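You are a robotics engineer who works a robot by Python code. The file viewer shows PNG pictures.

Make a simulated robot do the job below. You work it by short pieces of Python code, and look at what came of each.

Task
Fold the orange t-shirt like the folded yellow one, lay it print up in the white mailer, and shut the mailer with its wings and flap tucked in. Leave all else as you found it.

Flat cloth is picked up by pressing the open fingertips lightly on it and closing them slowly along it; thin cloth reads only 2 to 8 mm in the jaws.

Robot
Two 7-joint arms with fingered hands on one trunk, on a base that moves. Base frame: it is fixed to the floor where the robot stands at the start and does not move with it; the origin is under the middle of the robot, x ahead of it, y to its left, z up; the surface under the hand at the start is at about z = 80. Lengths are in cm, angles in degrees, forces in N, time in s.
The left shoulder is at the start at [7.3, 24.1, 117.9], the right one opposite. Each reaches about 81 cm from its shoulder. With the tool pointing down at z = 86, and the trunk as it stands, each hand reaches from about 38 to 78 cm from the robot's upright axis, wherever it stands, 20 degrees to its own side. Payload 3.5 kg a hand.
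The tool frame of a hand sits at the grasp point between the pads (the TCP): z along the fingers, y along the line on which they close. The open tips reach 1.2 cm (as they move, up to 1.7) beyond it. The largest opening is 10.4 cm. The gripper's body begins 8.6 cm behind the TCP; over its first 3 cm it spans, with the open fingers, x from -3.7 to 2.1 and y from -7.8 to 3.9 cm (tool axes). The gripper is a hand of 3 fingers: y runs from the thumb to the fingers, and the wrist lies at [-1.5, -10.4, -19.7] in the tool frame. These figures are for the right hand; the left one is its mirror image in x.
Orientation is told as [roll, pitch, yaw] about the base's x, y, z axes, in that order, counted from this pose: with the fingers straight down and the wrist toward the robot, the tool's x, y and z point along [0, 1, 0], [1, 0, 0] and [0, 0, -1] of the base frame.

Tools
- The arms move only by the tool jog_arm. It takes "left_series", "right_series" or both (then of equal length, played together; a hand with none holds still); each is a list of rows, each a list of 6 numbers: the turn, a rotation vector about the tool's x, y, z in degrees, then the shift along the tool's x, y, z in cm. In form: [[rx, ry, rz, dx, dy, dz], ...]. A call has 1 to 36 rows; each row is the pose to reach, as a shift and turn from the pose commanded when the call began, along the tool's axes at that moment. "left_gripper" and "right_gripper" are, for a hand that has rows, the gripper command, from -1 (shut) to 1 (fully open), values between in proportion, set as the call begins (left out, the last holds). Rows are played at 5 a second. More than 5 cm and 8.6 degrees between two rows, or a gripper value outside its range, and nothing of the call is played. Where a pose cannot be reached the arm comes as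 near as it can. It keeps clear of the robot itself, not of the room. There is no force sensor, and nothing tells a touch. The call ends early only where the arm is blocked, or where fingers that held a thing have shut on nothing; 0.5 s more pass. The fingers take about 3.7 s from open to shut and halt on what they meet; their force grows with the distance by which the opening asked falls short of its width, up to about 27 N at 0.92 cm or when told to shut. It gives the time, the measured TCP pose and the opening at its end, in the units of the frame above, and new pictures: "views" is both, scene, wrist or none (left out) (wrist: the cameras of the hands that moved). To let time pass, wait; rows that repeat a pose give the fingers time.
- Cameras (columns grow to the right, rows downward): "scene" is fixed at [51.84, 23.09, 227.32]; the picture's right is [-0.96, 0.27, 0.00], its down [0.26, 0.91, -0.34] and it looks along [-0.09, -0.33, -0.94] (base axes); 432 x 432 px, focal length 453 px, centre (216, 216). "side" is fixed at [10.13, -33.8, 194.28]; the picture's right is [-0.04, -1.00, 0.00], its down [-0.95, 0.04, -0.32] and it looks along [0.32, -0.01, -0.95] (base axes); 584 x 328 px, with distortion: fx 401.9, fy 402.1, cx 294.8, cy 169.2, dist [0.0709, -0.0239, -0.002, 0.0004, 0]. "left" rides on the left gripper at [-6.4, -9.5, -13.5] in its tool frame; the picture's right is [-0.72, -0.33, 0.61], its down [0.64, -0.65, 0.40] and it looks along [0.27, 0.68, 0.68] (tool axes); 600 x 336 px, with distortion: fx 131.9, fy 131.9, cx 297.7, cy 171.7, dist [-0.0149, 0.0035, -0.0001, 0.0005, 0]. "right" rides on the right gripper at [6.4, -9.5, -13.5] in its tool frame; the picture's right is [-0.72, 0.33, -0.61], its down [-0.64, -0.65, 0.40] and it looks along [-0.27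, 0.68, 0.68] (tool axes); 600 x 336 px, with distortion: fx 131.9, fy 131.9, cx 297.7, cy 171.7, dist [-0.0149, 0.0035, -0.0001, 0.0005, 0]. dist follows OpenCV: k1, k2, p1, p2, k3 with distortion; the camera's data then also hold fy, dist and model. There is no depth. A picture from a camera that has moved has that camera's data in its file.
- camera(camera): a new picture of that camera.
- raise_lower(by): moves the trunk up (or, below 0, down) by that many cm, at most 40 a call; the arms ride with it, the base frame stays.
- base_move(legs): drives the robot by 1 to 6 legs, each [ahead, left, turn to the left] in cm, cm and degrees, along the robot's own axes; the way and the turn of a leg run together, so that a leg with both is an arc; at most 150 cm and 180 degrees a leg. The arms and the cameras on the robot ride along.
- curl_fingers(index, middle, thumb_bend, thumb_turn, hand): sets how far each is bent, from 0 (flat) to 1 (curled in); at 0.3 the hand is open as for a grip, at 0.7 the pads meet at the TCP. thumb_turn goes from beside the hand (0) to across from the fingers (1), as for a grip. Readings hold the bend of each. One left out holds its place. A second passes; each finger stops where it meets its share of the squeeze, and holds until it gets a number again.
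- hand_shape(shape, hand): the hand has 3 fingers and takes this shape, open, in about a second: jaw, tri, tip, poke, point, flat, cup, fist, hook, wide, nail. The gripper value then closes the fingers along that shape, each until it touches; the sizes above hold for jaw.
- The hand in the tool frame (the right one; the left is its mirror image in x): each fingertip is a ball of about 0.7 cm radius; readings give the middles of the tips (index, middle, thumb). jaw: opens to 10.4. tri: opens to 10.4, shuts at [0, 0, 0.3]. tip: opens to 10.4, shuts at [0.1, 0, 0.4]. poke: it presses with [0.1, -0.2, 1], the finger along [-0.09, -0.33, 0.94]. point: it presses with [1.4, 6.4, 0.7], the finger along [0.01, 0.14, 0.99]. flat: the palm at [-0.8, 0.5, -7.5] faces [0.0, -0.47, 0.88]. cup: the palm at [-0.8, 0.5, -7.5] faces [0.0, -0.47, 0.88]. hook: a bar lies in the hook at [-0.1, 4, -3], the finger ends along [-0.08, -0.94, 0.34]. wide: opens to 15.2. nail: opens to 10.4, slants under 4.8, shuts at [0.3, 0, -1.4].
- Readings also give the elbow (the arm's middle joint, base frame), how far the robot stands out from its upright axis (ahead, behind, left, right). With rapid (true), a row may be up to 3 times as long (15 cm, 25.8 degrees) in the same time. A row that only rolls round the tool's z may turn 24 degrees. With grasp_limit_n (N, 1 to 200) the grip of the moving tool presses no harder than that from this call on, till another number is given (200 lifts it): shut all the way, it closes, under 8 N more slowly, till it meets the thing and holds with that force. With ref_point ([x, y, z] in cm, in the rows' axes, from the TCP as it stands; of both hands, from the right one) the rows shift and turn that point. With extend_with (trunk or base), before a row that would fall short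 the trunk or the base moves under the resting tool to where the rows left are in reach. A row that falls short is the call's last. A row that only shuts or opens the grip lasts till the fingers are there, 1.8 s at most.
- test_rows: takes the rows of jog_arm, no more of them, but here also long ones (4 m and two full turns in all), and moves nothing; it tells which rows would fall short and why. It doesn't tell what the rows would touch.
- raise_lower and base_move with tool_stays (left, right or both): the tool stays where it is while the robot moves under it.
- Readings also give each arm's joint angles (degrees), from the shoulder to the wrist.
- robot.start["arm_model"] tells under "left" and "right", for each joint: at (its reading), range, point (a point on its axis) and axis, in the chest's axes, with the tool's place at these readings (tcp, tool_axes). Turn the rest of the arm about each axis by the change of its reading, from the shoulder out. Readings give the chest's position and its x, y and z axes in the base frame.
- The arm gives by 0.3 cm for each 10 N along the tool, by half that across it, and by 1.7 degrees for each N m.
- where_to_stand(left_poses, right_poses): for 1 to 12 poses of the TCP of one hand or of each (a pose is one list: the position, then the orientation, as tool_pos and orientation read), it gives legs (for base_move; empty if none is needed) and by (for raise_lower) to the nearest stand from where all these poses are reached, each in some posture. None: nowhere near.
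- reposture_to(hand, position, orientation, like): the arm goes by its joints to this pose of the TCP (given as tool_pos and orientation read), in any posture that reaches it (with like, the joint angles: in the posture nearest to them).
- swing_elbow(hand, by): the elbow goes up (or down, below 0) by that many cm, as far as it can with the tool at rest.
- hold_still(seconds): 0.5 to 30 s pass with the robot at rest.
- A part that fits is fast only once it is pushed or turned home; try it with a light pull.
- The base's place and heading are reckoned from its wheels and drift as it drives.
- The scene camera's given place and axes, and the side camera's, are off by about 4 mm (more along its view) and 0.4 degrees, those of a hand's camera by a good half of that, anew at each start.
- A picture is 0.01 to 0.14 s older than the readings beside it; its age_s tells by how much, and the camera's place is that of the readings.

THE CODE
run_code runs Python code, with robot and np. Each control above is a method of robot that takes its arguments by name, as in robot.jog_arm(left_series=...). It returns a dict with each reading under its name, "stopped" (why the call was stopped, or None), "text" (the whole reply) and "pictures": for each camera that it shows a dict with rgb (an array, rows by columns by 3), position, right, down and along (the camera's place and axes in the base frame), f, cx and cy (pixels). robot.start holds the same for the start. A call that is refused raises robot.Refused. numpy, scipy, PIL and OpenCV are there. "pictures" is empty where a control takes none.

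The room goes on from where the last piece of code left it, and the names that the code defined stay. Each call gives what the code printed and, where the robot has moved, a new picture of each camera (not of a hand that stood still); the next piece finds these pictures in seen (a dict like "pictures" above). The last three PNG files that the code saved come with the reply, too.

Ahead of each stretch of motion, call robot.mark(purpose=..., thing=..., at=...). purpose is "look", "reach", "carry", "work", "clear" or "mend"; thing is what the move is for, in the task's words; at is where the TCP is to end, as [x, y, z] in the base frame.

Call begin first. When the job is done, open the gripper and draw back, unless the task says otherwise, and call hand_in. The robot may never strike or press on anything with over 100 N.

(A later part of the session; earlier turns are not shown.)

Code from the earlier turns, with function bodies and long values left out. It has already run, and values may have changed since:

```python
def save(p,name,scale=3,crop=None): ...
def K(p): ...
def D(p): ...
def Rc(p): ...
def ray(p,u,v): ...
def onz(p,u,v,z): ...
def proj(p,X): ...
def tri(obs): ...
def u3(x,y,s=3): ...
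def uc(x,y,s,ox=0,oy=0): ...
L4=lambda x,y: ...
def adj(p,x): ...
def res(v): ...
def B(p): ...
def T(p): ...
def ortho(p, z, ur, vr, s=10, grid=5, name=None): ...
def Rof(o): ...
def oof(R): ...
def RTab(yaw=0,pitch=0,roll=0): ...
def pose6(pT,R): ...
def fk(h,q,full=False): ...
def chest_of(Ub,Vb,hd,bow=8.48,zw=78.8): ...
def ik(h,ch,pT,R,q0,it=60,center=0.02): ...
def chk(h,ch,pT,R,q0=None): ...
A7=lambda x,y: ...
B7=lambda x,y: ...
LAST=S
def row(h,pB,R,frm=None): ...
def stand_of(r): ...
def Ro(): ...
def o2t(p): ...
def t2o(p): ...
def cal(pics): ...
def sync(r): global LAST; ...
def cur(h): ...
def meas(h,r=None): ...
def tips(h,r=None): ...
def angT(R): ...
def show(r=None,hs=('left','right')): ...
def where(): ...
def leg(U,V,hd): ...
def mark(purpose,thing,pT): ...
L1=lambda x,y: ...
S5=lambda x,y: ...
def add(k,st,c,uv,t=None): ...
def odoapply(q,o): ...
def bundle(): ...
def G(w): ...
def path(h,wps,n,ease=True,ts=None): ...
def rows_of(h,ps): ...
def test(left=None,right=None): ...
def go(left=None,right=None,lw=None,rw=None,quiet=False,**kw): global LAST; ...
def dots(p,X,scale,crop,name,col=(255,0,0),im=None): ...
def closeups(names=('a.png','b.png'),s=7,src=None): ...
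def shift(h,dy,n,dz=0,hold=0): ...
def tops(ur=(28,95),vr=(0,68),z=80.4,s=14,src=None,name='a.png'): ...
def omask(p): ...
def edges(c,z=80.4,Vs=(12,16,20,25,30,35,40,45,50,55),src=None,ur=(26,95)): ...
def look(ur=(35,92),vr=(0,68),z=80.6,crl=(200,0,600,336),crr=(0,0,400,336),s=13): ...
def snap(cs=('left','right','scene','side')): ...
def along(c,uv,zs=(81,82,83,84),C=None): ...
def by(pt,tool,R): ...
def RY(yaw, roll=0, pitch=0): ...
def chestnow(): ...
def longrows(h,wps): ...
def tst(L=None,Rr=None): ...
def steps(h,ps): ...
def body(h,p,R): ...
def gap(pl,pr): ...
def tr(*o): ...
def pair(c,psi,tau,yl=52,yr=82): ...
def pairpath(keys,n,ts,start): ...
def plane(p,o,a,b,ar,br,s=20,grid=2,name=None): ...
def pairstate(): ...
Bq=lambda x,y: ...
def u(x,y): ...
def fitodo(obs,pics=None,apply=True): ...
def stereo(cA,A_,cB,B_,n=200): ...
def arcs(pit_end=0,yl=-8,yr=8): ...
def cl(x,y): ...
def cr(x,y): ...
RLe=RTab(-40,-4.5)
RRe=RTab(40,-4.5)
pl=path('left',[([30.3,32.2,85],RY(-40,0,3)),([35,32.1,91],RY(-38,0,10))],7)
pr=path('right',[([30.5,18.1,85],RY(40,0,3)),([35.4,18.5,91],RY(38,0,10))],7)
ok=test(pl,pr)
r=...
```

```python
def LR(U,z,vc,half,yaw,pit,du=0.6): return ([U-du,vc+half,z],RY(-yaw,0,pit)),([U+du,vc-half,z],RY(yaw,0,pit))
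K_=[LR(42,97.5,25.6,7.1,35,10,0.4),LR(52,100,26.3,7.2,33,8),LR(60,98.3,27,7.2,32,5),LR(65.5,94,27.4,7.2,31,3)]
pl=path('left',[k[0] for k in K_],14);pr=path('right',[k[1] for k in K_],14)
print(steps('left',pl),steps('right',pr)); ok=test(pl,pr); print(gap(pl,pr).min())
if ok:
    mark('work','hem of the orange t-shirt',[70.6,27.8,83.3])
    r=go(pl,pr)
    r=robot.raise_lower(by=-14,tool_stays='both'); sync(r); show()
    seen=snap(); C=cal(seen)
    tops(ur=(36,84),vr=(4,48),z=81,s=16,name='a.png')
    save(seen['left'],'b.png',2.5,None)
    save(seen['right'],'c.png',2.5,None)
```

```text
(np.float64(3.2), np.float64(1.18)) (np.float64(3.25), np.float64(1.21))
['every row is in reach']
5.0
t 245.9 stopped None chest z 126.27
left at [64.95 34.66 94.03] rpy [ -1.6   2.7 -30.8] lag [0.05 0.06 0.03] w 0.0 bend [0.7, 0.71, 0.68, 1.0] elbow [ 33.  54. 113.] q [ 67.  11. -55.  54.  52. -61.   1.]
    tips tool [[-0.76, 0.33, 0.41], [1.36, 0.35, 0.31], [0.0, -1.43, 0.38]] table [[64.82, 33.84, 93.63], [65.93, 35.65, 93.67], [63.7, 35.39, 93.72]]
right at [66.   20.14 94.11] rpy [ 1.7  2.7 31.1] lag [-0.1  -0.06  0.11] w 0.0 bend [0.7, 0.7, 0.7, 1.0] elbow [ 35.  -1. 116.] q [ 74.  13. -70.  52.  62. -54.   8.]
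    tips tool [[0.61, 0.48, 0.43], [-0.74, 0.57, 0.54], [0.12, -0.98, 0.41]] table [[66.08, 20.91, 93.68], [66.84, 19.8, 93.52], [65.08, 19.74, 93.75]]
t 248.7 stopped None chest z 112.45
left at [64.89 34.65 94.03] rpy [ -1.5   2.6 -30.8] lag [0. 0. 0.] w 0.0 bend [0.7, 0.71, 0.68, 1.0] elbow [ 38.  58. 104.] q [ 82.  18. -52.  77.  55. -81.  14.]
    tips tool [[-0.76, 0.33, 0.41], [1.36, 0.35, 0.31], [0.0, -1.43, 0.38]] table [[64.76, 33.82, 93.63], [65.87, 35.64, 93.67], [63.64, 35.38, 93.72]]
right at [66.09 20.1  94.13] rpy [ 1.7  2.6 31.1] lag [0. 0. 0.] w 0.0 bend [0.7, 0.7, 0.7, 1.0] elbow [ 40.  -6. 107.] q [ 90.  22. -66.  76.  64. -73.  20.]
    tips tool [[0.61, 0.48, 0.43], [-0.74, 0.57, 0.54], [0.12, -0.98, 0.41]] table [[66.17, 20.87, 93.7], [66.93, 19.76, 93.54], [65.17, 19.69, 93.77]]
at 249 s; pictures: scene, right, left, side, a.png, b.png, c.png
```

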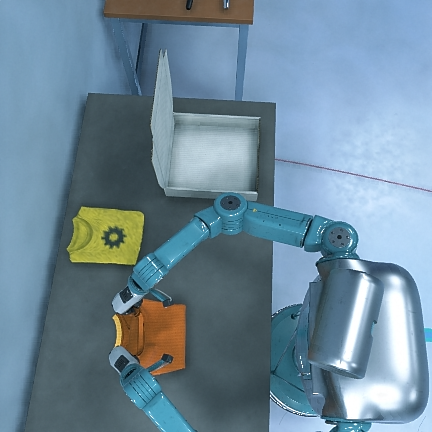

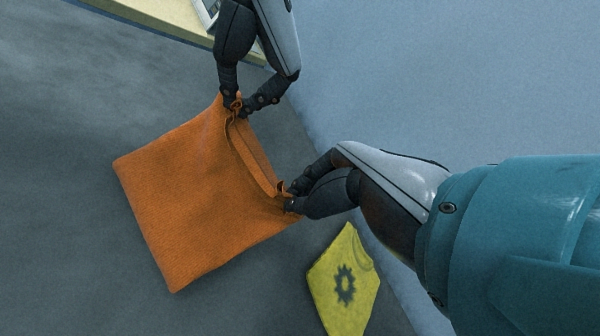

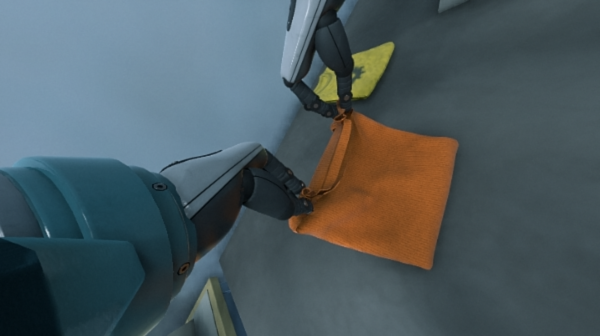

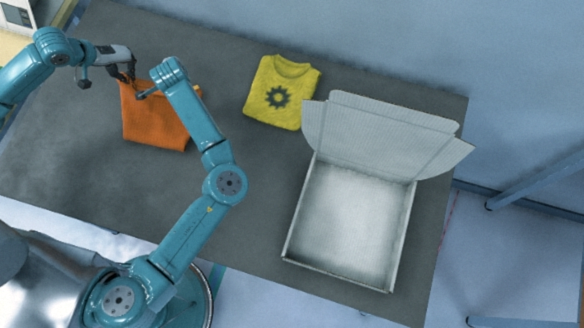

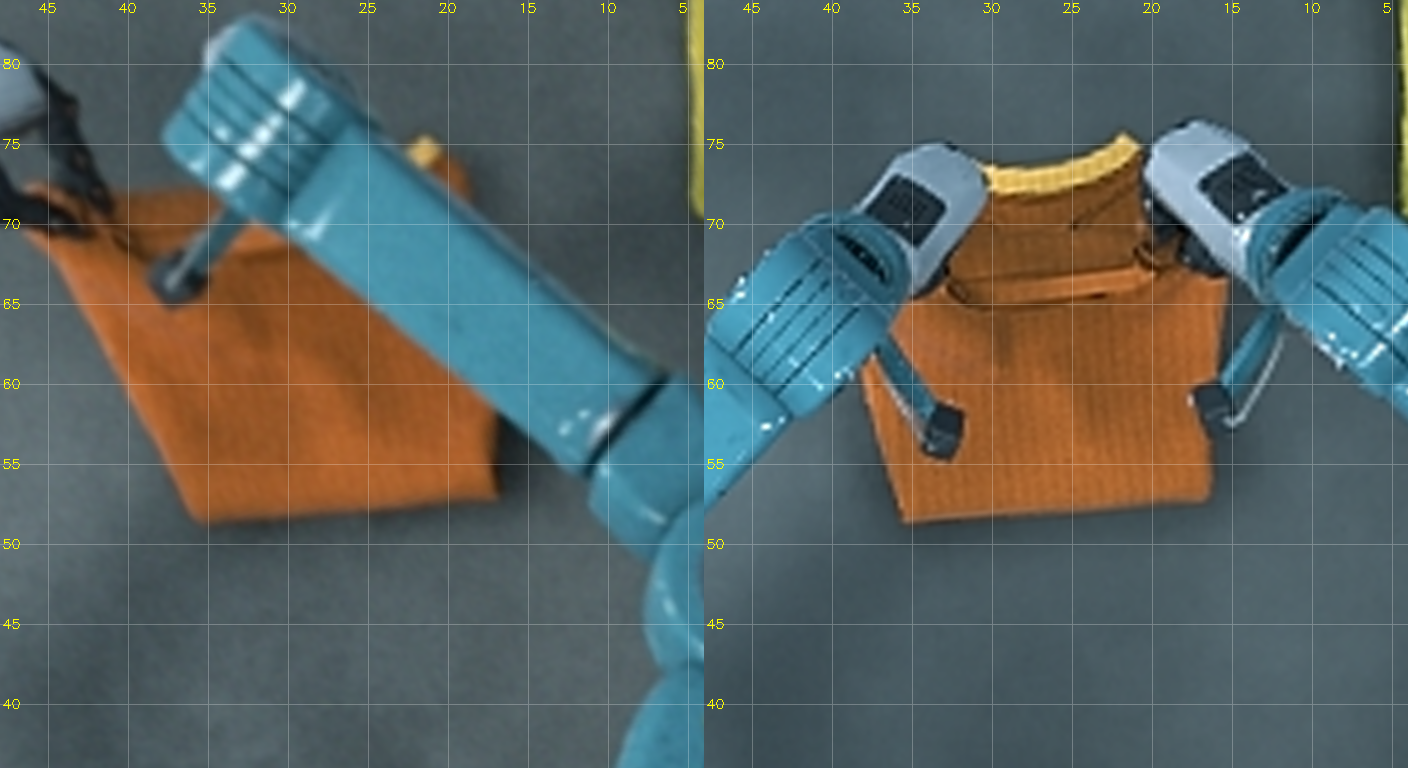

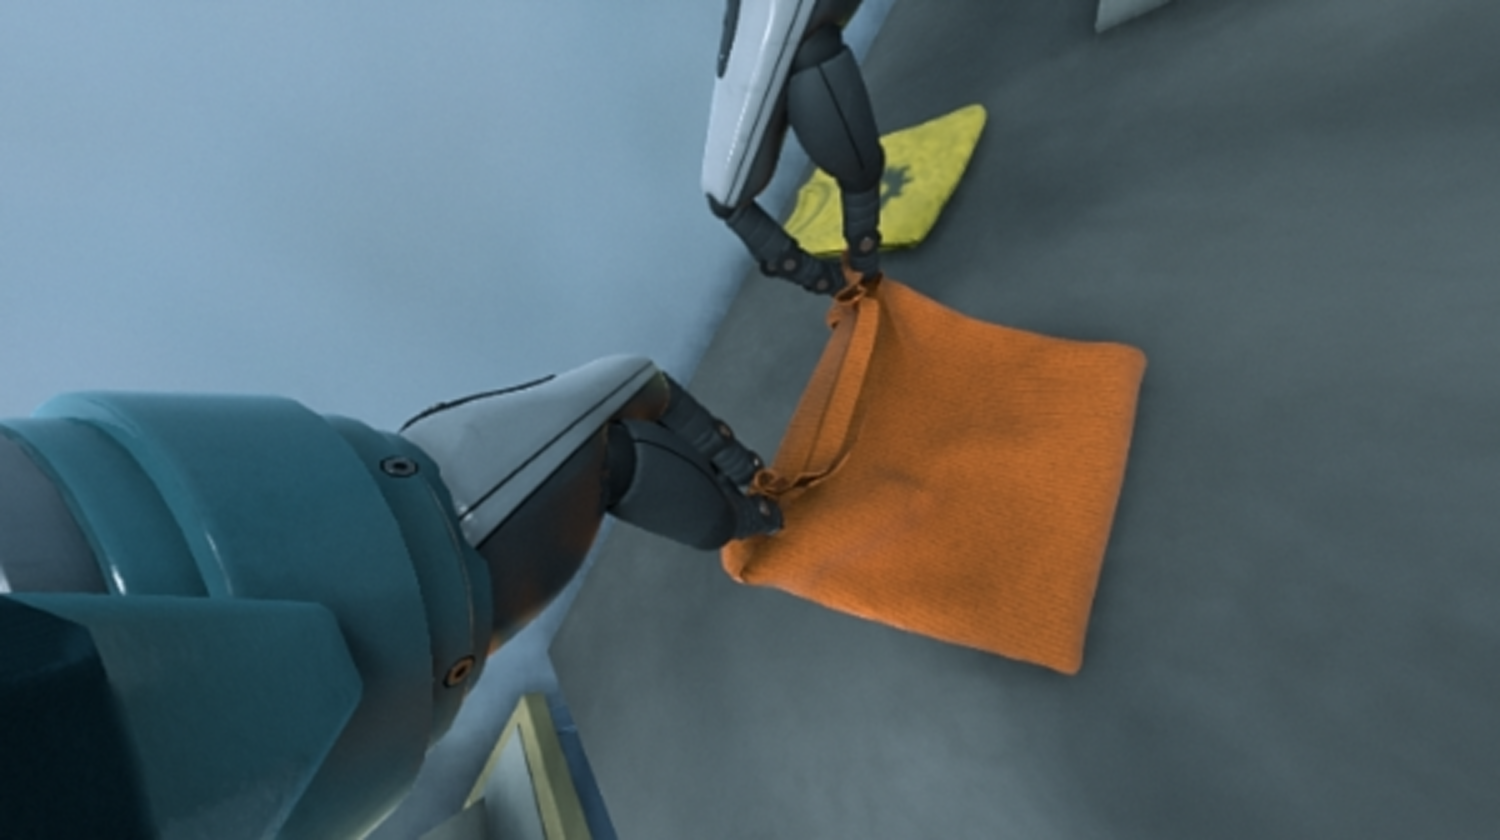

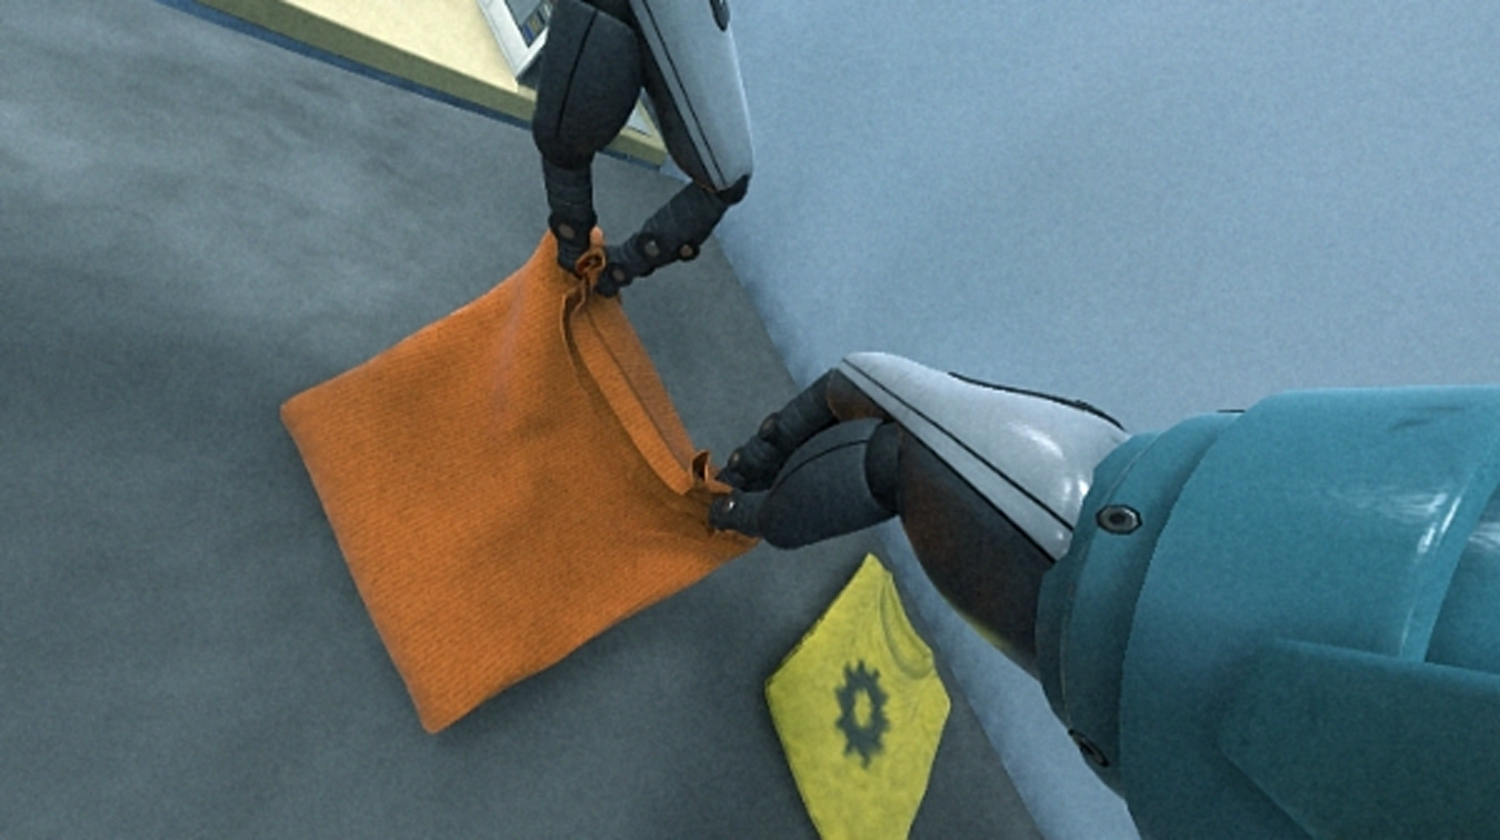

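```python
pl=path('left',[([68.0,34.4,89],RY(-29,-3,5)),([69.5,34.2,83.2],RY(-25,-6,6))],8)
pr=path('right',[([69.2,21.0,89],RY(29,3,5)),([70.9,21.6,83.2],RY(25,6,6))],8)
print(steps('left',pl),steps('right',pr)); ok=test(pl,pr); print(gap(pl,pr).min())
if ok:
    r=go(pl,pr)
    seen=snap(); C=cal(seen)
    tops(ur=(44,84),vr=(8,48),z=81.3,s=18,name='a.png')
    save(seen['left'],'b.png',4,(250,20,600,320))
    save(seen['right'],'c.png',4,(50,20,400,320))
```

```text
(np.float64(1.8), np.float64(1.38)) (np.float64(1.84), np.float64(1.38))
['every row is in reach']
6.3
t 250.7 stopped None chest z 112.45
left at [69.54 34.12 83.24] rpy [ -8.2   2.6 -25.9] lag [ 0.04 -0.08  0.04] w 0.0 bend [0.7, 0.71, 0.68, 1.0] elbow [ 38.  54. 101.] q [ 76.  10. -51.  53.  54. -64.   6.]
    tips tool [[-0.76, 0.33, 0.41], [1.36, 0.35, 0.31], [0.0, -1.43, 0.38]] table [[69.47, 33.25, 82.93], [70.4, 35.15, 82.72], [68.22, 34.7, 82.93]]
right at [70.87 21.62 83.19] rpy [ 7.5  2.7 25.6] lag [-0.03  0.02 -0.01] w 0.0 bend [0.7, 0.7, 0.7, 1.0] elbow [ 40.  -0. 103.] q [ 82.  11. -65.  49.  63. -57.  12.]
    tips tool [[0.61, 0.48, 0.43], [-0.74, 0.57, 0.54], [0.12, -0.98, 0.41]] table [[71.0, 22.42, 82.82], [71.64, 21.26, 82.53], [69.89, 21.35, 82.85]]
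at 251 s; pictures: scene, right, left, side, a.png, b.png, c.png
```

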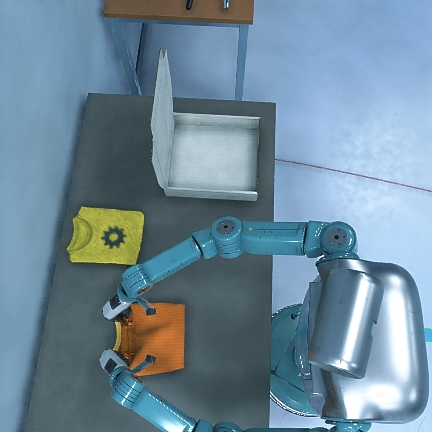

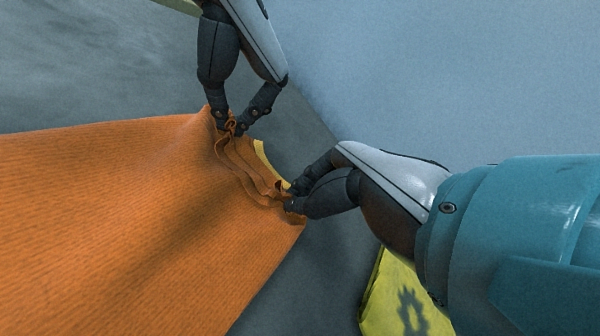

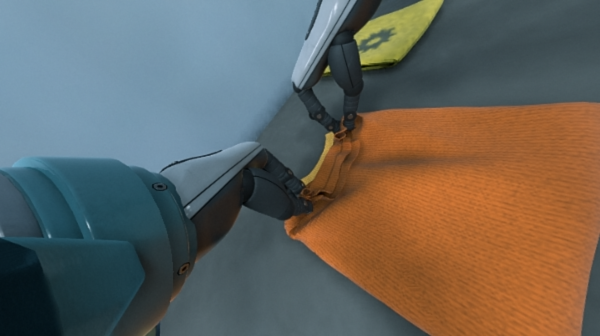

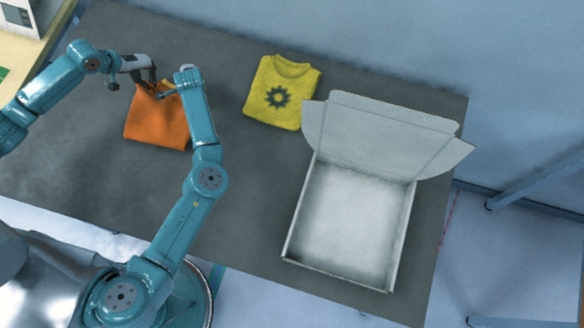

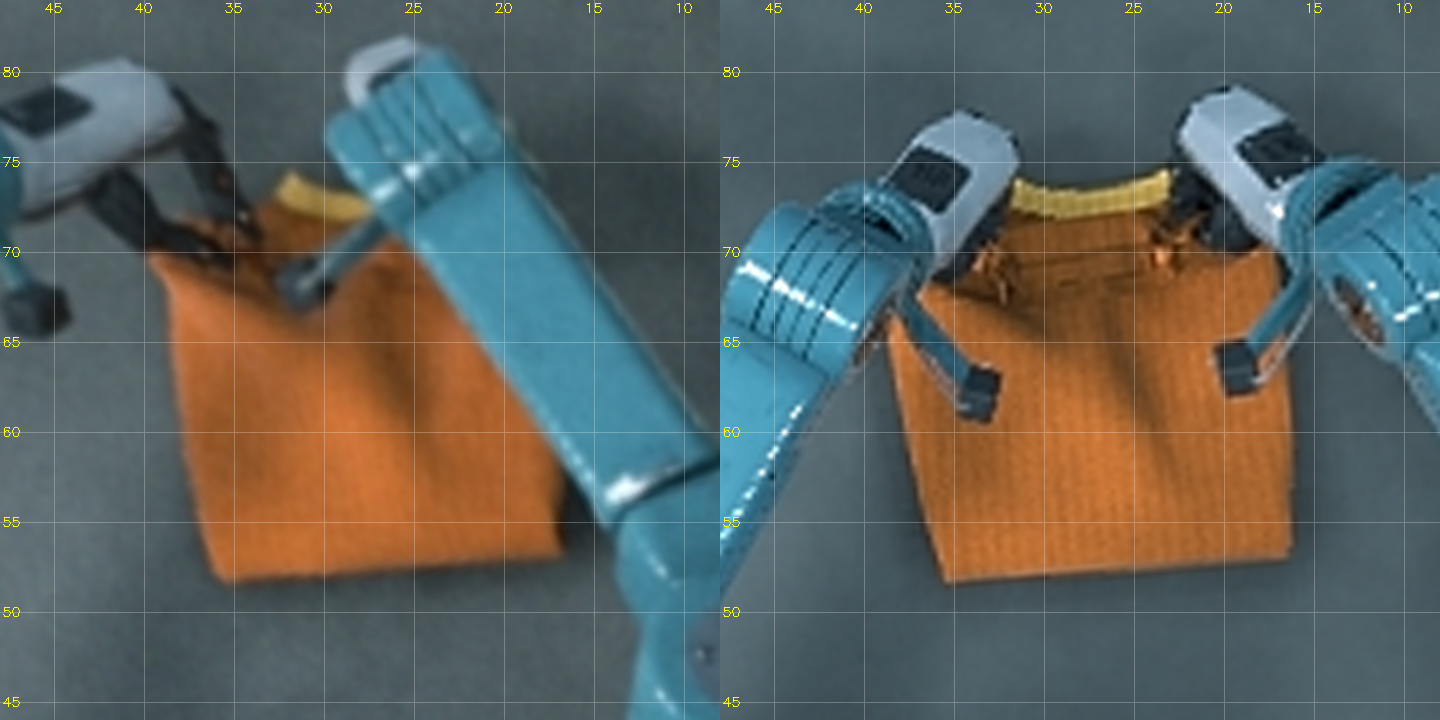

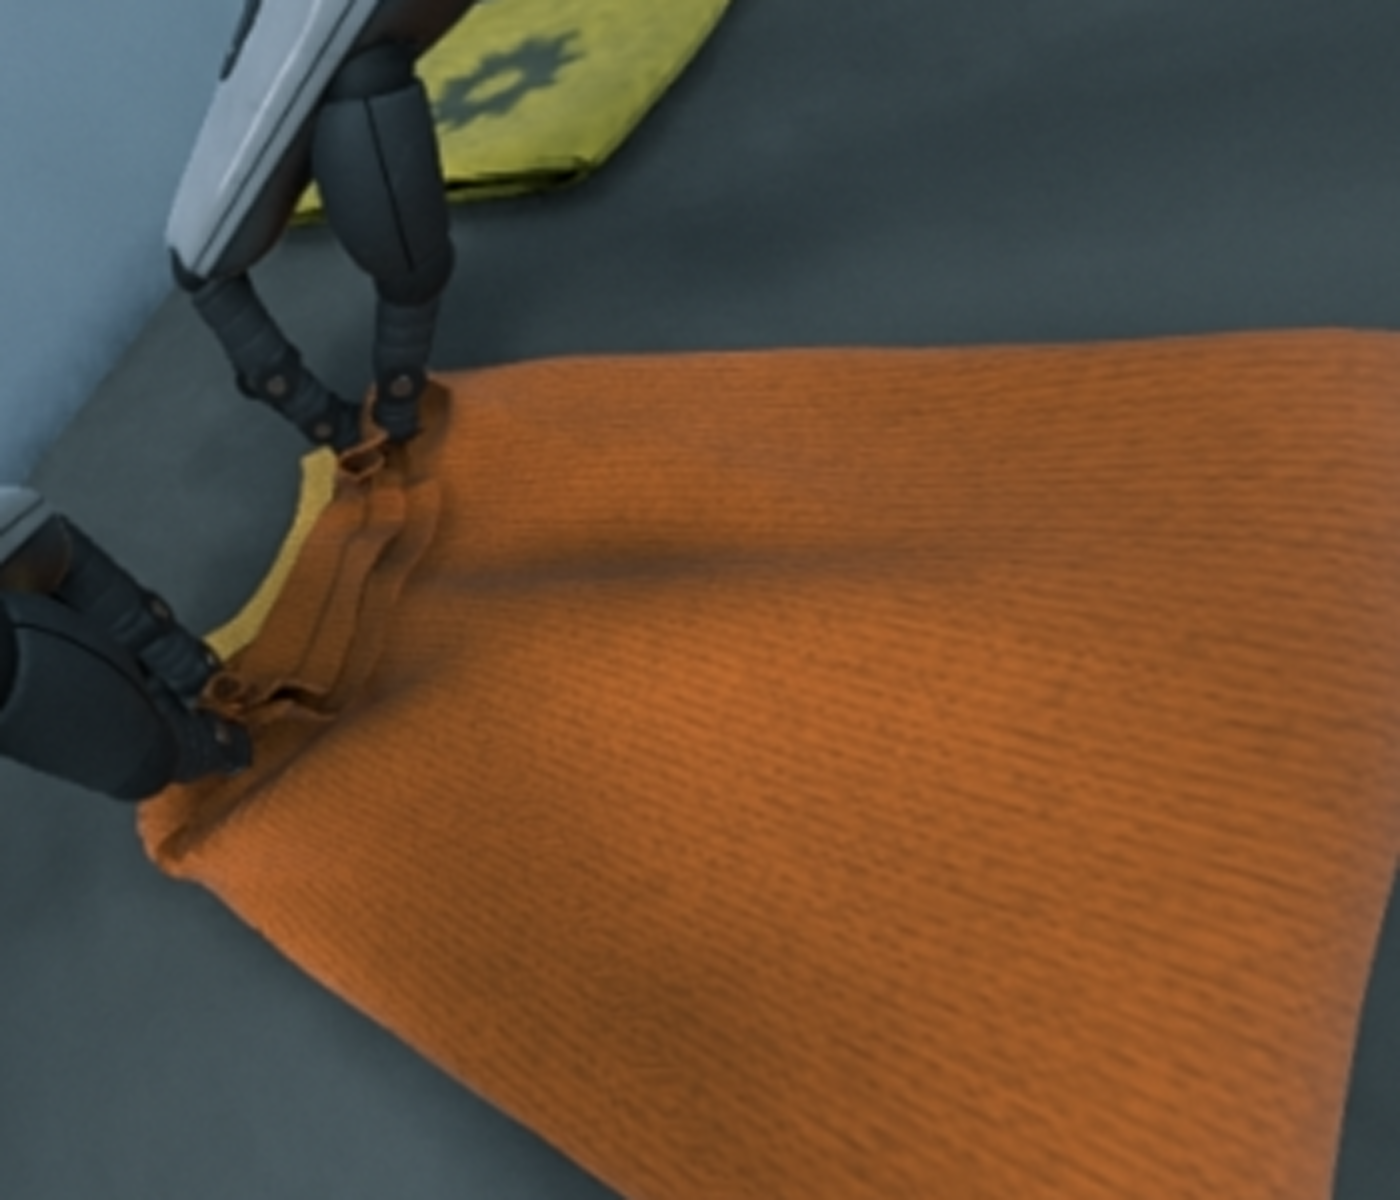

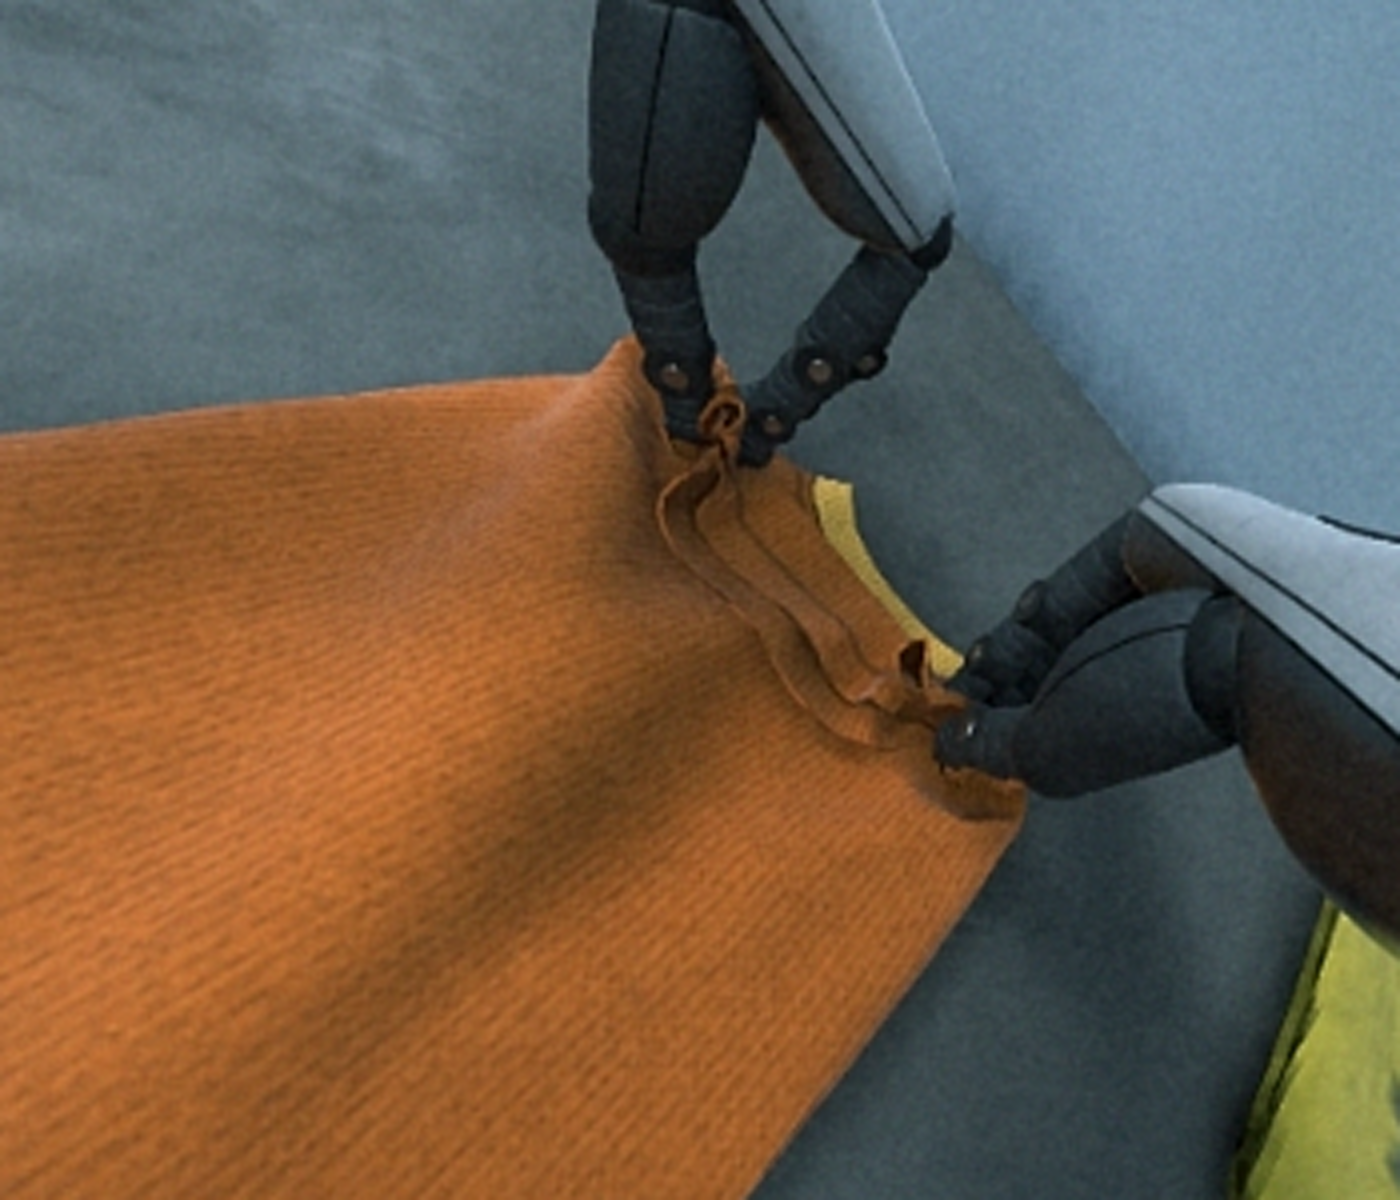

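```python
K_=[LR(68.6,89,27.7,6.7,29,5),LR(65.5,94,27.4,7.0,31,3),LR(60.5,97.6,27,7.2,32,3),LR(56,98.8,26.6,7.4,33,3)]
pl=path('left',[k[0] for k in K_],11);pr=path('right',[k[1] for k in K_],11)
print(steps('left',pl),steps('right',pr)); ok=test(pl,pr); print(gap(pl,pr).min())
# poses after a 10 cm step back, expressed 10 cm farther out
for k in [LR(49,96,25.6,7.8,35,0,0.4),LR(43,90,25.2,8.2,38,-2,0.2),LR(39,82.5,25,8.5,40,-4,0)]:
    tst([k[0]],[k[1]])
tst([([40,32,81.7],RY(-78))],[([40,18,81.7],RY(78))])
tst([([40,28,87],RY(-78,-20))],[([40,22,87],RY(78,20))])
print(LAST['stands out'],LAST['trunk travel left (down, up)'])
```

```text
(np.float64(2.59), np.float64(2.42)) (np.float64(2.6), np.float64(2.42))
['every row is in reach']
5.6
['every row is in reach']
['every row is in reach']
['right hand would fall short: row 1 (row 1: joint 4 at its end (1 is at the shoulder); short by 0.6 cm and 0.0 degrees; the last pose is in reach with the trunk moved by 5.0 cm; with extend_with the robot looks for a place from which the rows are in reach)']
['every row is in reach']
['every row is in reach']
[75.0, 24.0, 35.0, 35.0] [-21.7, 53.8]
at 251 s; pictures: scene, side
```

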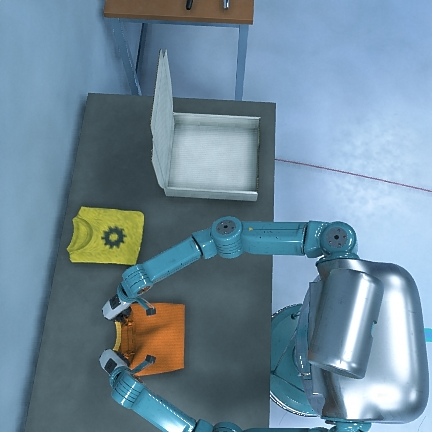

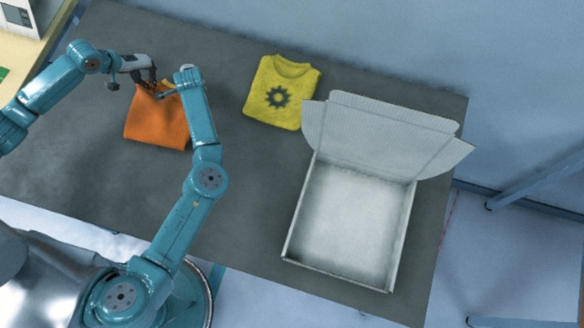

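```python
K_=[LR(68.6,89,27.7,6.7,29,5),LR(65.5,94,27.4,7.0,31,3),LR(59,98.4,26.8,7.4,33,3)]
pl=path('left',[k[0] for k in K_],9);pr=path('right',[k[1] for k in K_],9)
print(steps('left',pl),steps('right',pr))
mark('mend','hem of the orange t-shirt',[29.5,25,82.3])
r=go(pl,pr,quiet=True)
r=robot.base_move(legs=[[-14,0,0]]); sync(r); show(); print(where())
K_=[LR(38.5,95,25.4,7.8,36,0,0.4),LR(32.5,89,25.1,8.1,39,-4,0.2),LR(29.3,82.2,24.9,8.3,40,-8,0.2)]
pl=path('left',[k[0] for k in K_],12);pr=path('right',[k[1] for k in K_],12)
print(steps('left',pl),steps('right',pr)); ok=test(pl,pr)
if ok:
    r=go(pl,pr)
    seen=snap(); C=cal(seen)
    tops(ur=(20,82),vr=(4,48),z=81,s=15,name='a.png')
    save(seen['left'],'b.png',7,(220,60,400,280))
    save(seen['right'],'c.png',7,(200,60,380,280))
```

```text
(np.float64(2.77), np.float64(2.67)) (np.float64(2.78), np.float64(2.66))
t 254.7 stopped None chest z 112.28
left at [45.1  33.99 98.44] rpy [ -1.8   2.4 -33. ] lag [0. 0. 0.] w 0.0 bend [0.7, 0.71, 0.68, 1.0] elbow [ 24.  60. 104.] q [ 82.  22. -49.  96.  58. -91.  23.]
    tips tool [[-0.76, 0.33, 0.41], [1.36, 0.35, 0.31], [0.0, -1.43, 0.38]] table [[44.94, 33.17, 98.04], [46.12, 34.94, 98.07], [43.88, 34.77, 98.12]]
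right at [46.23 19.16 98.37] rpy [ 1.2  2.6 32.7] lag [0. 0. 0.] w 0.0 bend [0.7, 0.7, 0.7, 1.0] elbow [ 25. -10. 108.] q [ 92.  29. -63.  95.  66. -82.  30.]
    tips tool [[0.61, 0.48, 0.43], [-0.74, 0.57, 0.54], [0.12, -0.98, 0.41]] table [[46.28, 19.93, 97.93], [47.08, 18.84, 97.79], [45.32, 18.73, 98.01]]
(array([-12.34,  25.62]), np.float64(1.3797046932273354))
(np.float64(2.51), np.float64(1.53)) (np.float64(2.59), np.float64(1.51))
['every row is in reach']
t 258.3 stopped None chest z 112.32
left at [29.03 33.13 82.15] rpy [  5.2  -6.3 -40.3] lag [-0.07 -0.07 -0.05] w 0.0 bend [0.69, 0.71, 0.68, 1.0] elbow [12. 67. 93.] q [ 49.  38. -62. 136.  24. -78.  36.]
    tips tool [[-0.76, 0.33, 0.41], [1.36, 0.35, 0.31], [-0.08, -1.36, 0.43]] table [[28.86, 32.34, 81.71], [30.21, 33.95, 82.0], [28.01, 33.95, 81.57]]
right at [29.47 16.63 82.19] rpy [-5.2 -6.1 40.1] lag [-0.03  0.03 -0.01] w 0.0 bend [0.7, 0.7, 0.7, 1.0] elbow [ 15. -19.  98.] q [ 61.  49. -75. 139.  26. -71.  48.]
    tips tool [[0.61, 0.48, 0.43], [-0.74, 0.57, 0.54], [0.12, -0.98, 0.41]] table [[29.5, 17.4, 81.76], [30.44, 16.42, 81.78], [28.7, 16.09, 81.67]]
at 258 s; pictures: scene, right, left, side, a.png, b.png, c.png
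```

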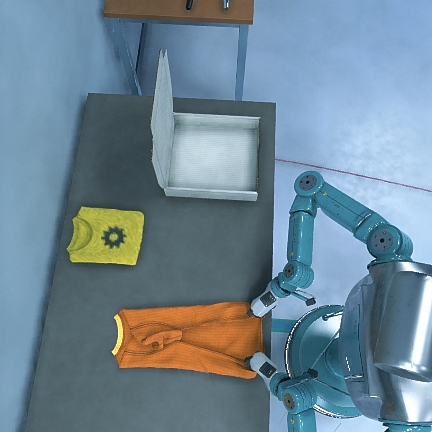

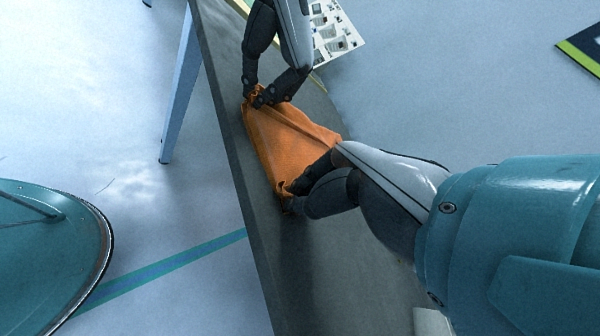

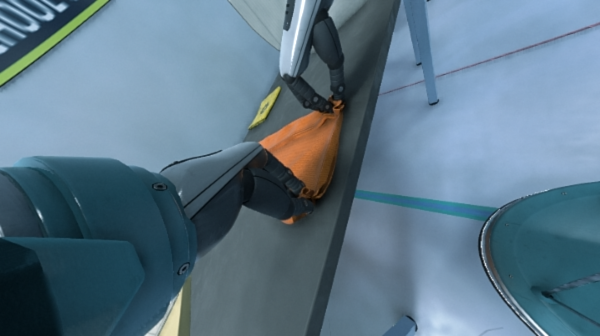

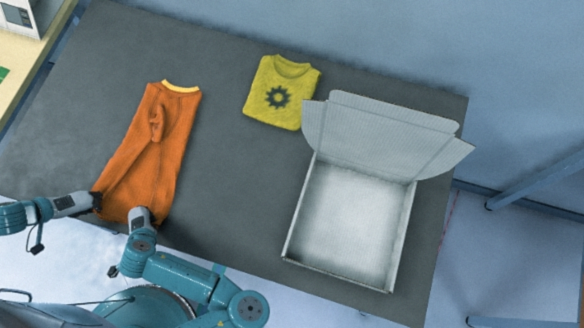

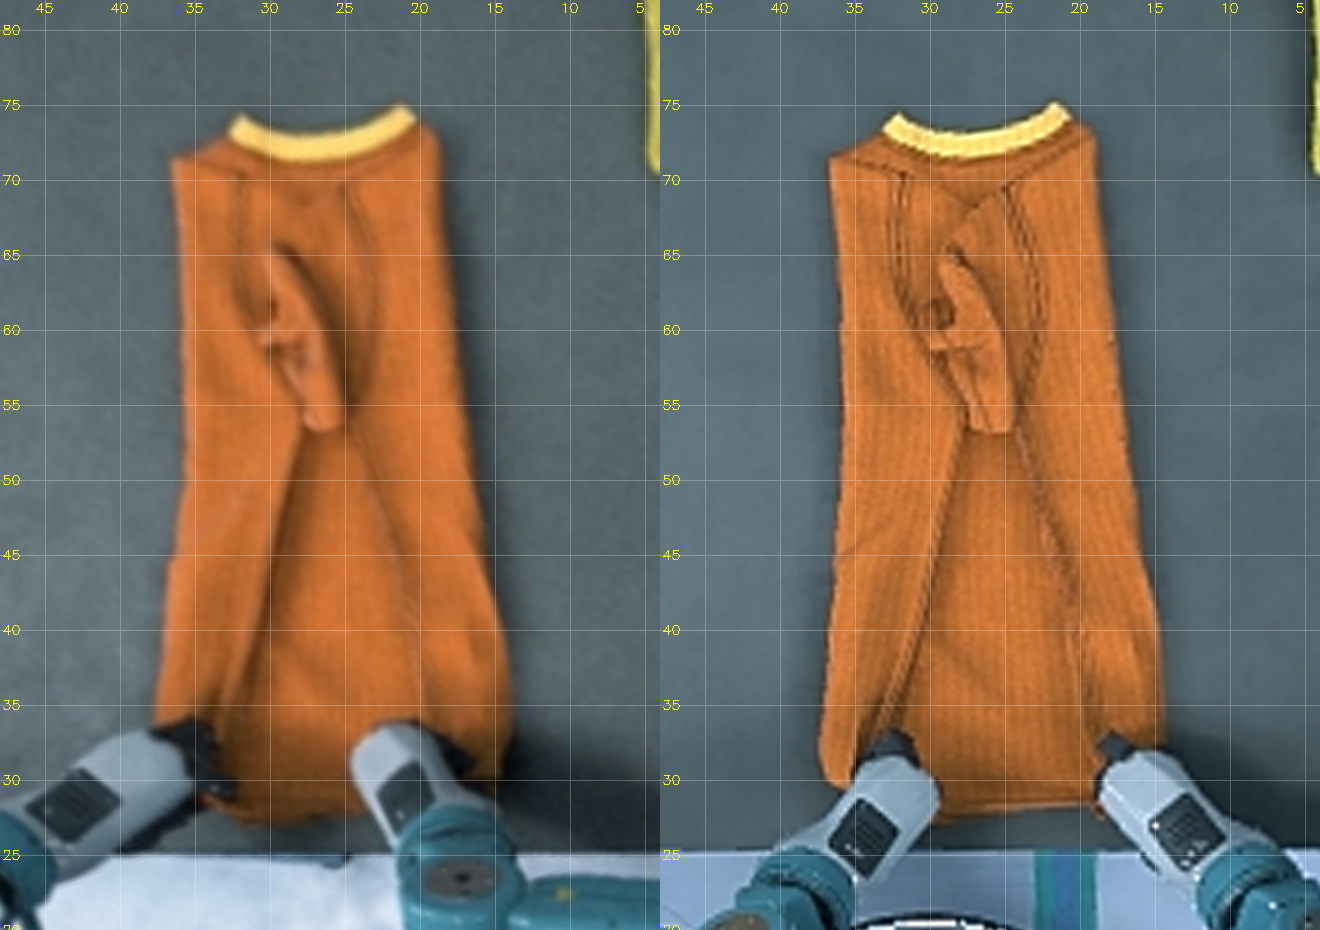

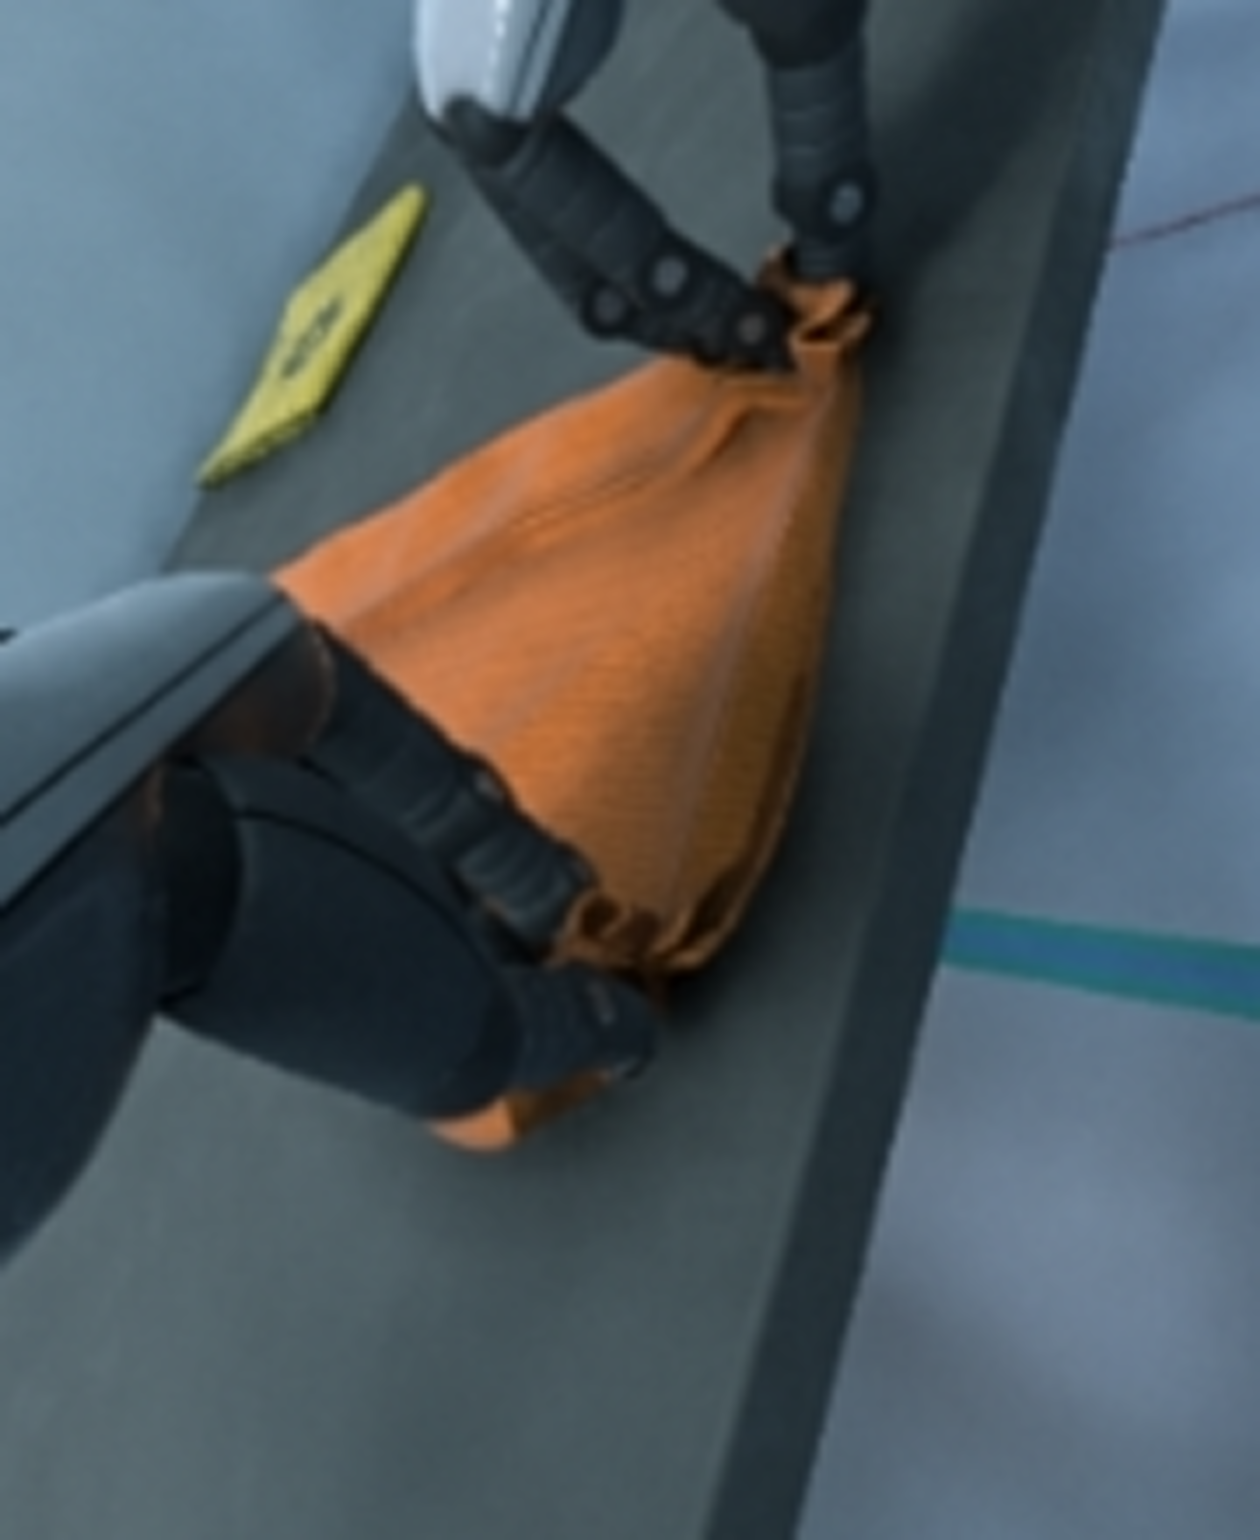

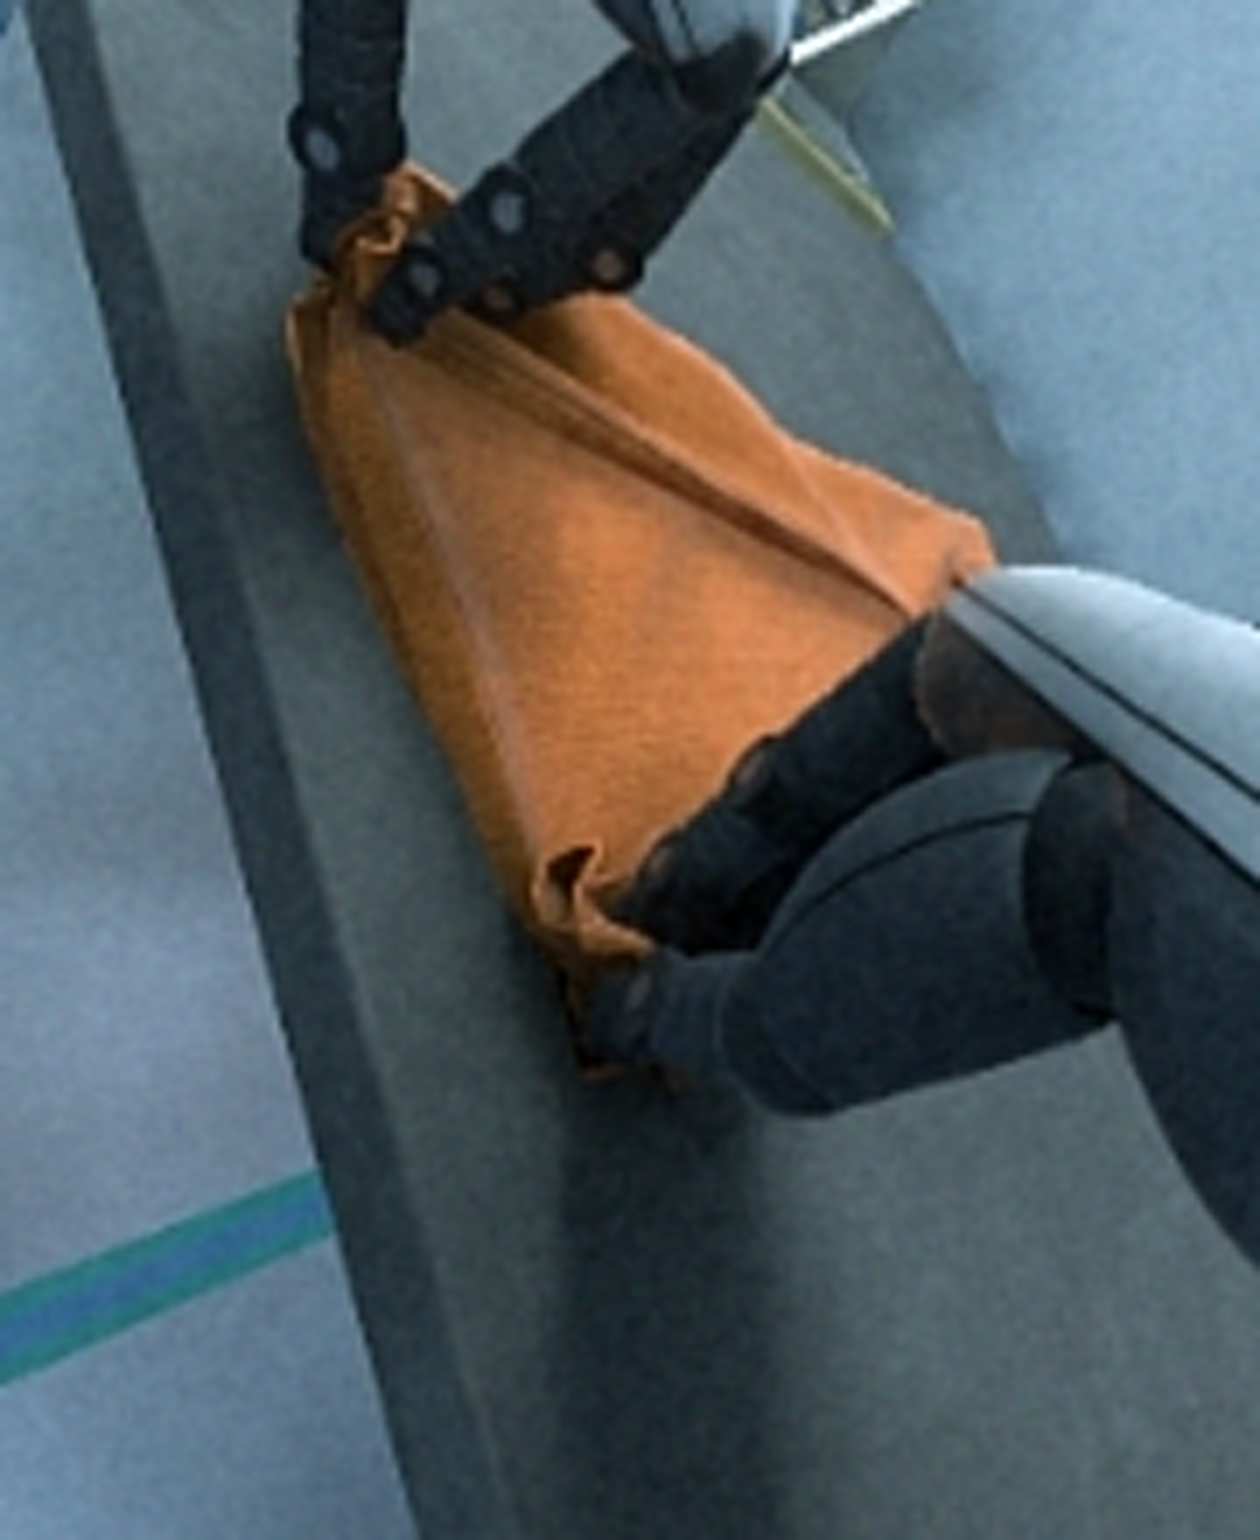

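```python
pL0,RL0=cur('left');pR0,RR0=cur('right')
pl=path('left',[(pL0+[0.6,0,-0.2],RL0),(pL0+[0.8,0,2.5],RY(-46,0,-4)),([33,33.8,86],RY(-76,-2,0))],13,ts=[1.2,1.9,3.0])
pr=path('right',[(pR0+[0.6,0,-0.2],RR0),(pR0+[0.8,0,2.5],RY(46,0,-4)),([33,18,86],RY(76,2,0))],13,ts=[1.2,1.9,3.0])
print(steps('left',pl),steps('right',pr)); ok=test(pl,pr)
if ok and steps('left',pl)[1]<8.5:
    mark('reach','side panels of the orange t-shirt',[33,25.9,86])
    r=go(pl,pr,2.8,2.8)
    seen=snap(); C=cal(seen)
    tops(ur=(20,82),vr=(4,48),z=81,s=15,name='a.png')
    save(seen['left'],'b.png',8,(230,100,390,260))
    save(seen['right'],'c.png',8,(210,100,370,260))
```

```text
(np.float64(1.4), np.float64(6.87)) (np.float64(1.4), np.float64(6.87))
['every row is in reach']
t 262.0 stopped None chest z 112.37
left at [32.95 33.86 85.93] rpy [ -0.5  -2.1 -75.9] lag [-0.05  0.06 -0.07] w 3.03 bend [0.59, 0.59, 0.58, 1.0] elbow [17. 68. 98.] q [ 65.  39. -58. 114.  76. -69. -14.]
    tips tool [[-0.6, 2.17, 0.41], [1.05, 2.2, 0.39], [-0.01, -2.2, 0.32]] table [[32.89, 31.6, 85.61], [34.5, 31.97, 85.61], [32.4, 35.98, 85.53]]
right at [33.03 18.04 86.  ] rpy [ 0.5 -2.2 75.9] lag [0.03 0.04 0.  ] w 2.85 bend [0.6, 0.59, 0.59, 1.0] elbow [ 19. -18. 103.] q [ 77.  47. -73. 117.  81. -57. -10.]
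    tips tool [[0.58, 2.16, 0.43], [-1.09, 2.1, 0.4], [0.06, -2.17, 0.37]] table [[32.99, 20.29, 85.66], [34.6, 19.82, 85.67], [32.44, 15.96, 85.55]]
at 262 s; pictures: scene, right, left, side, a.png, b.png, c.png
```

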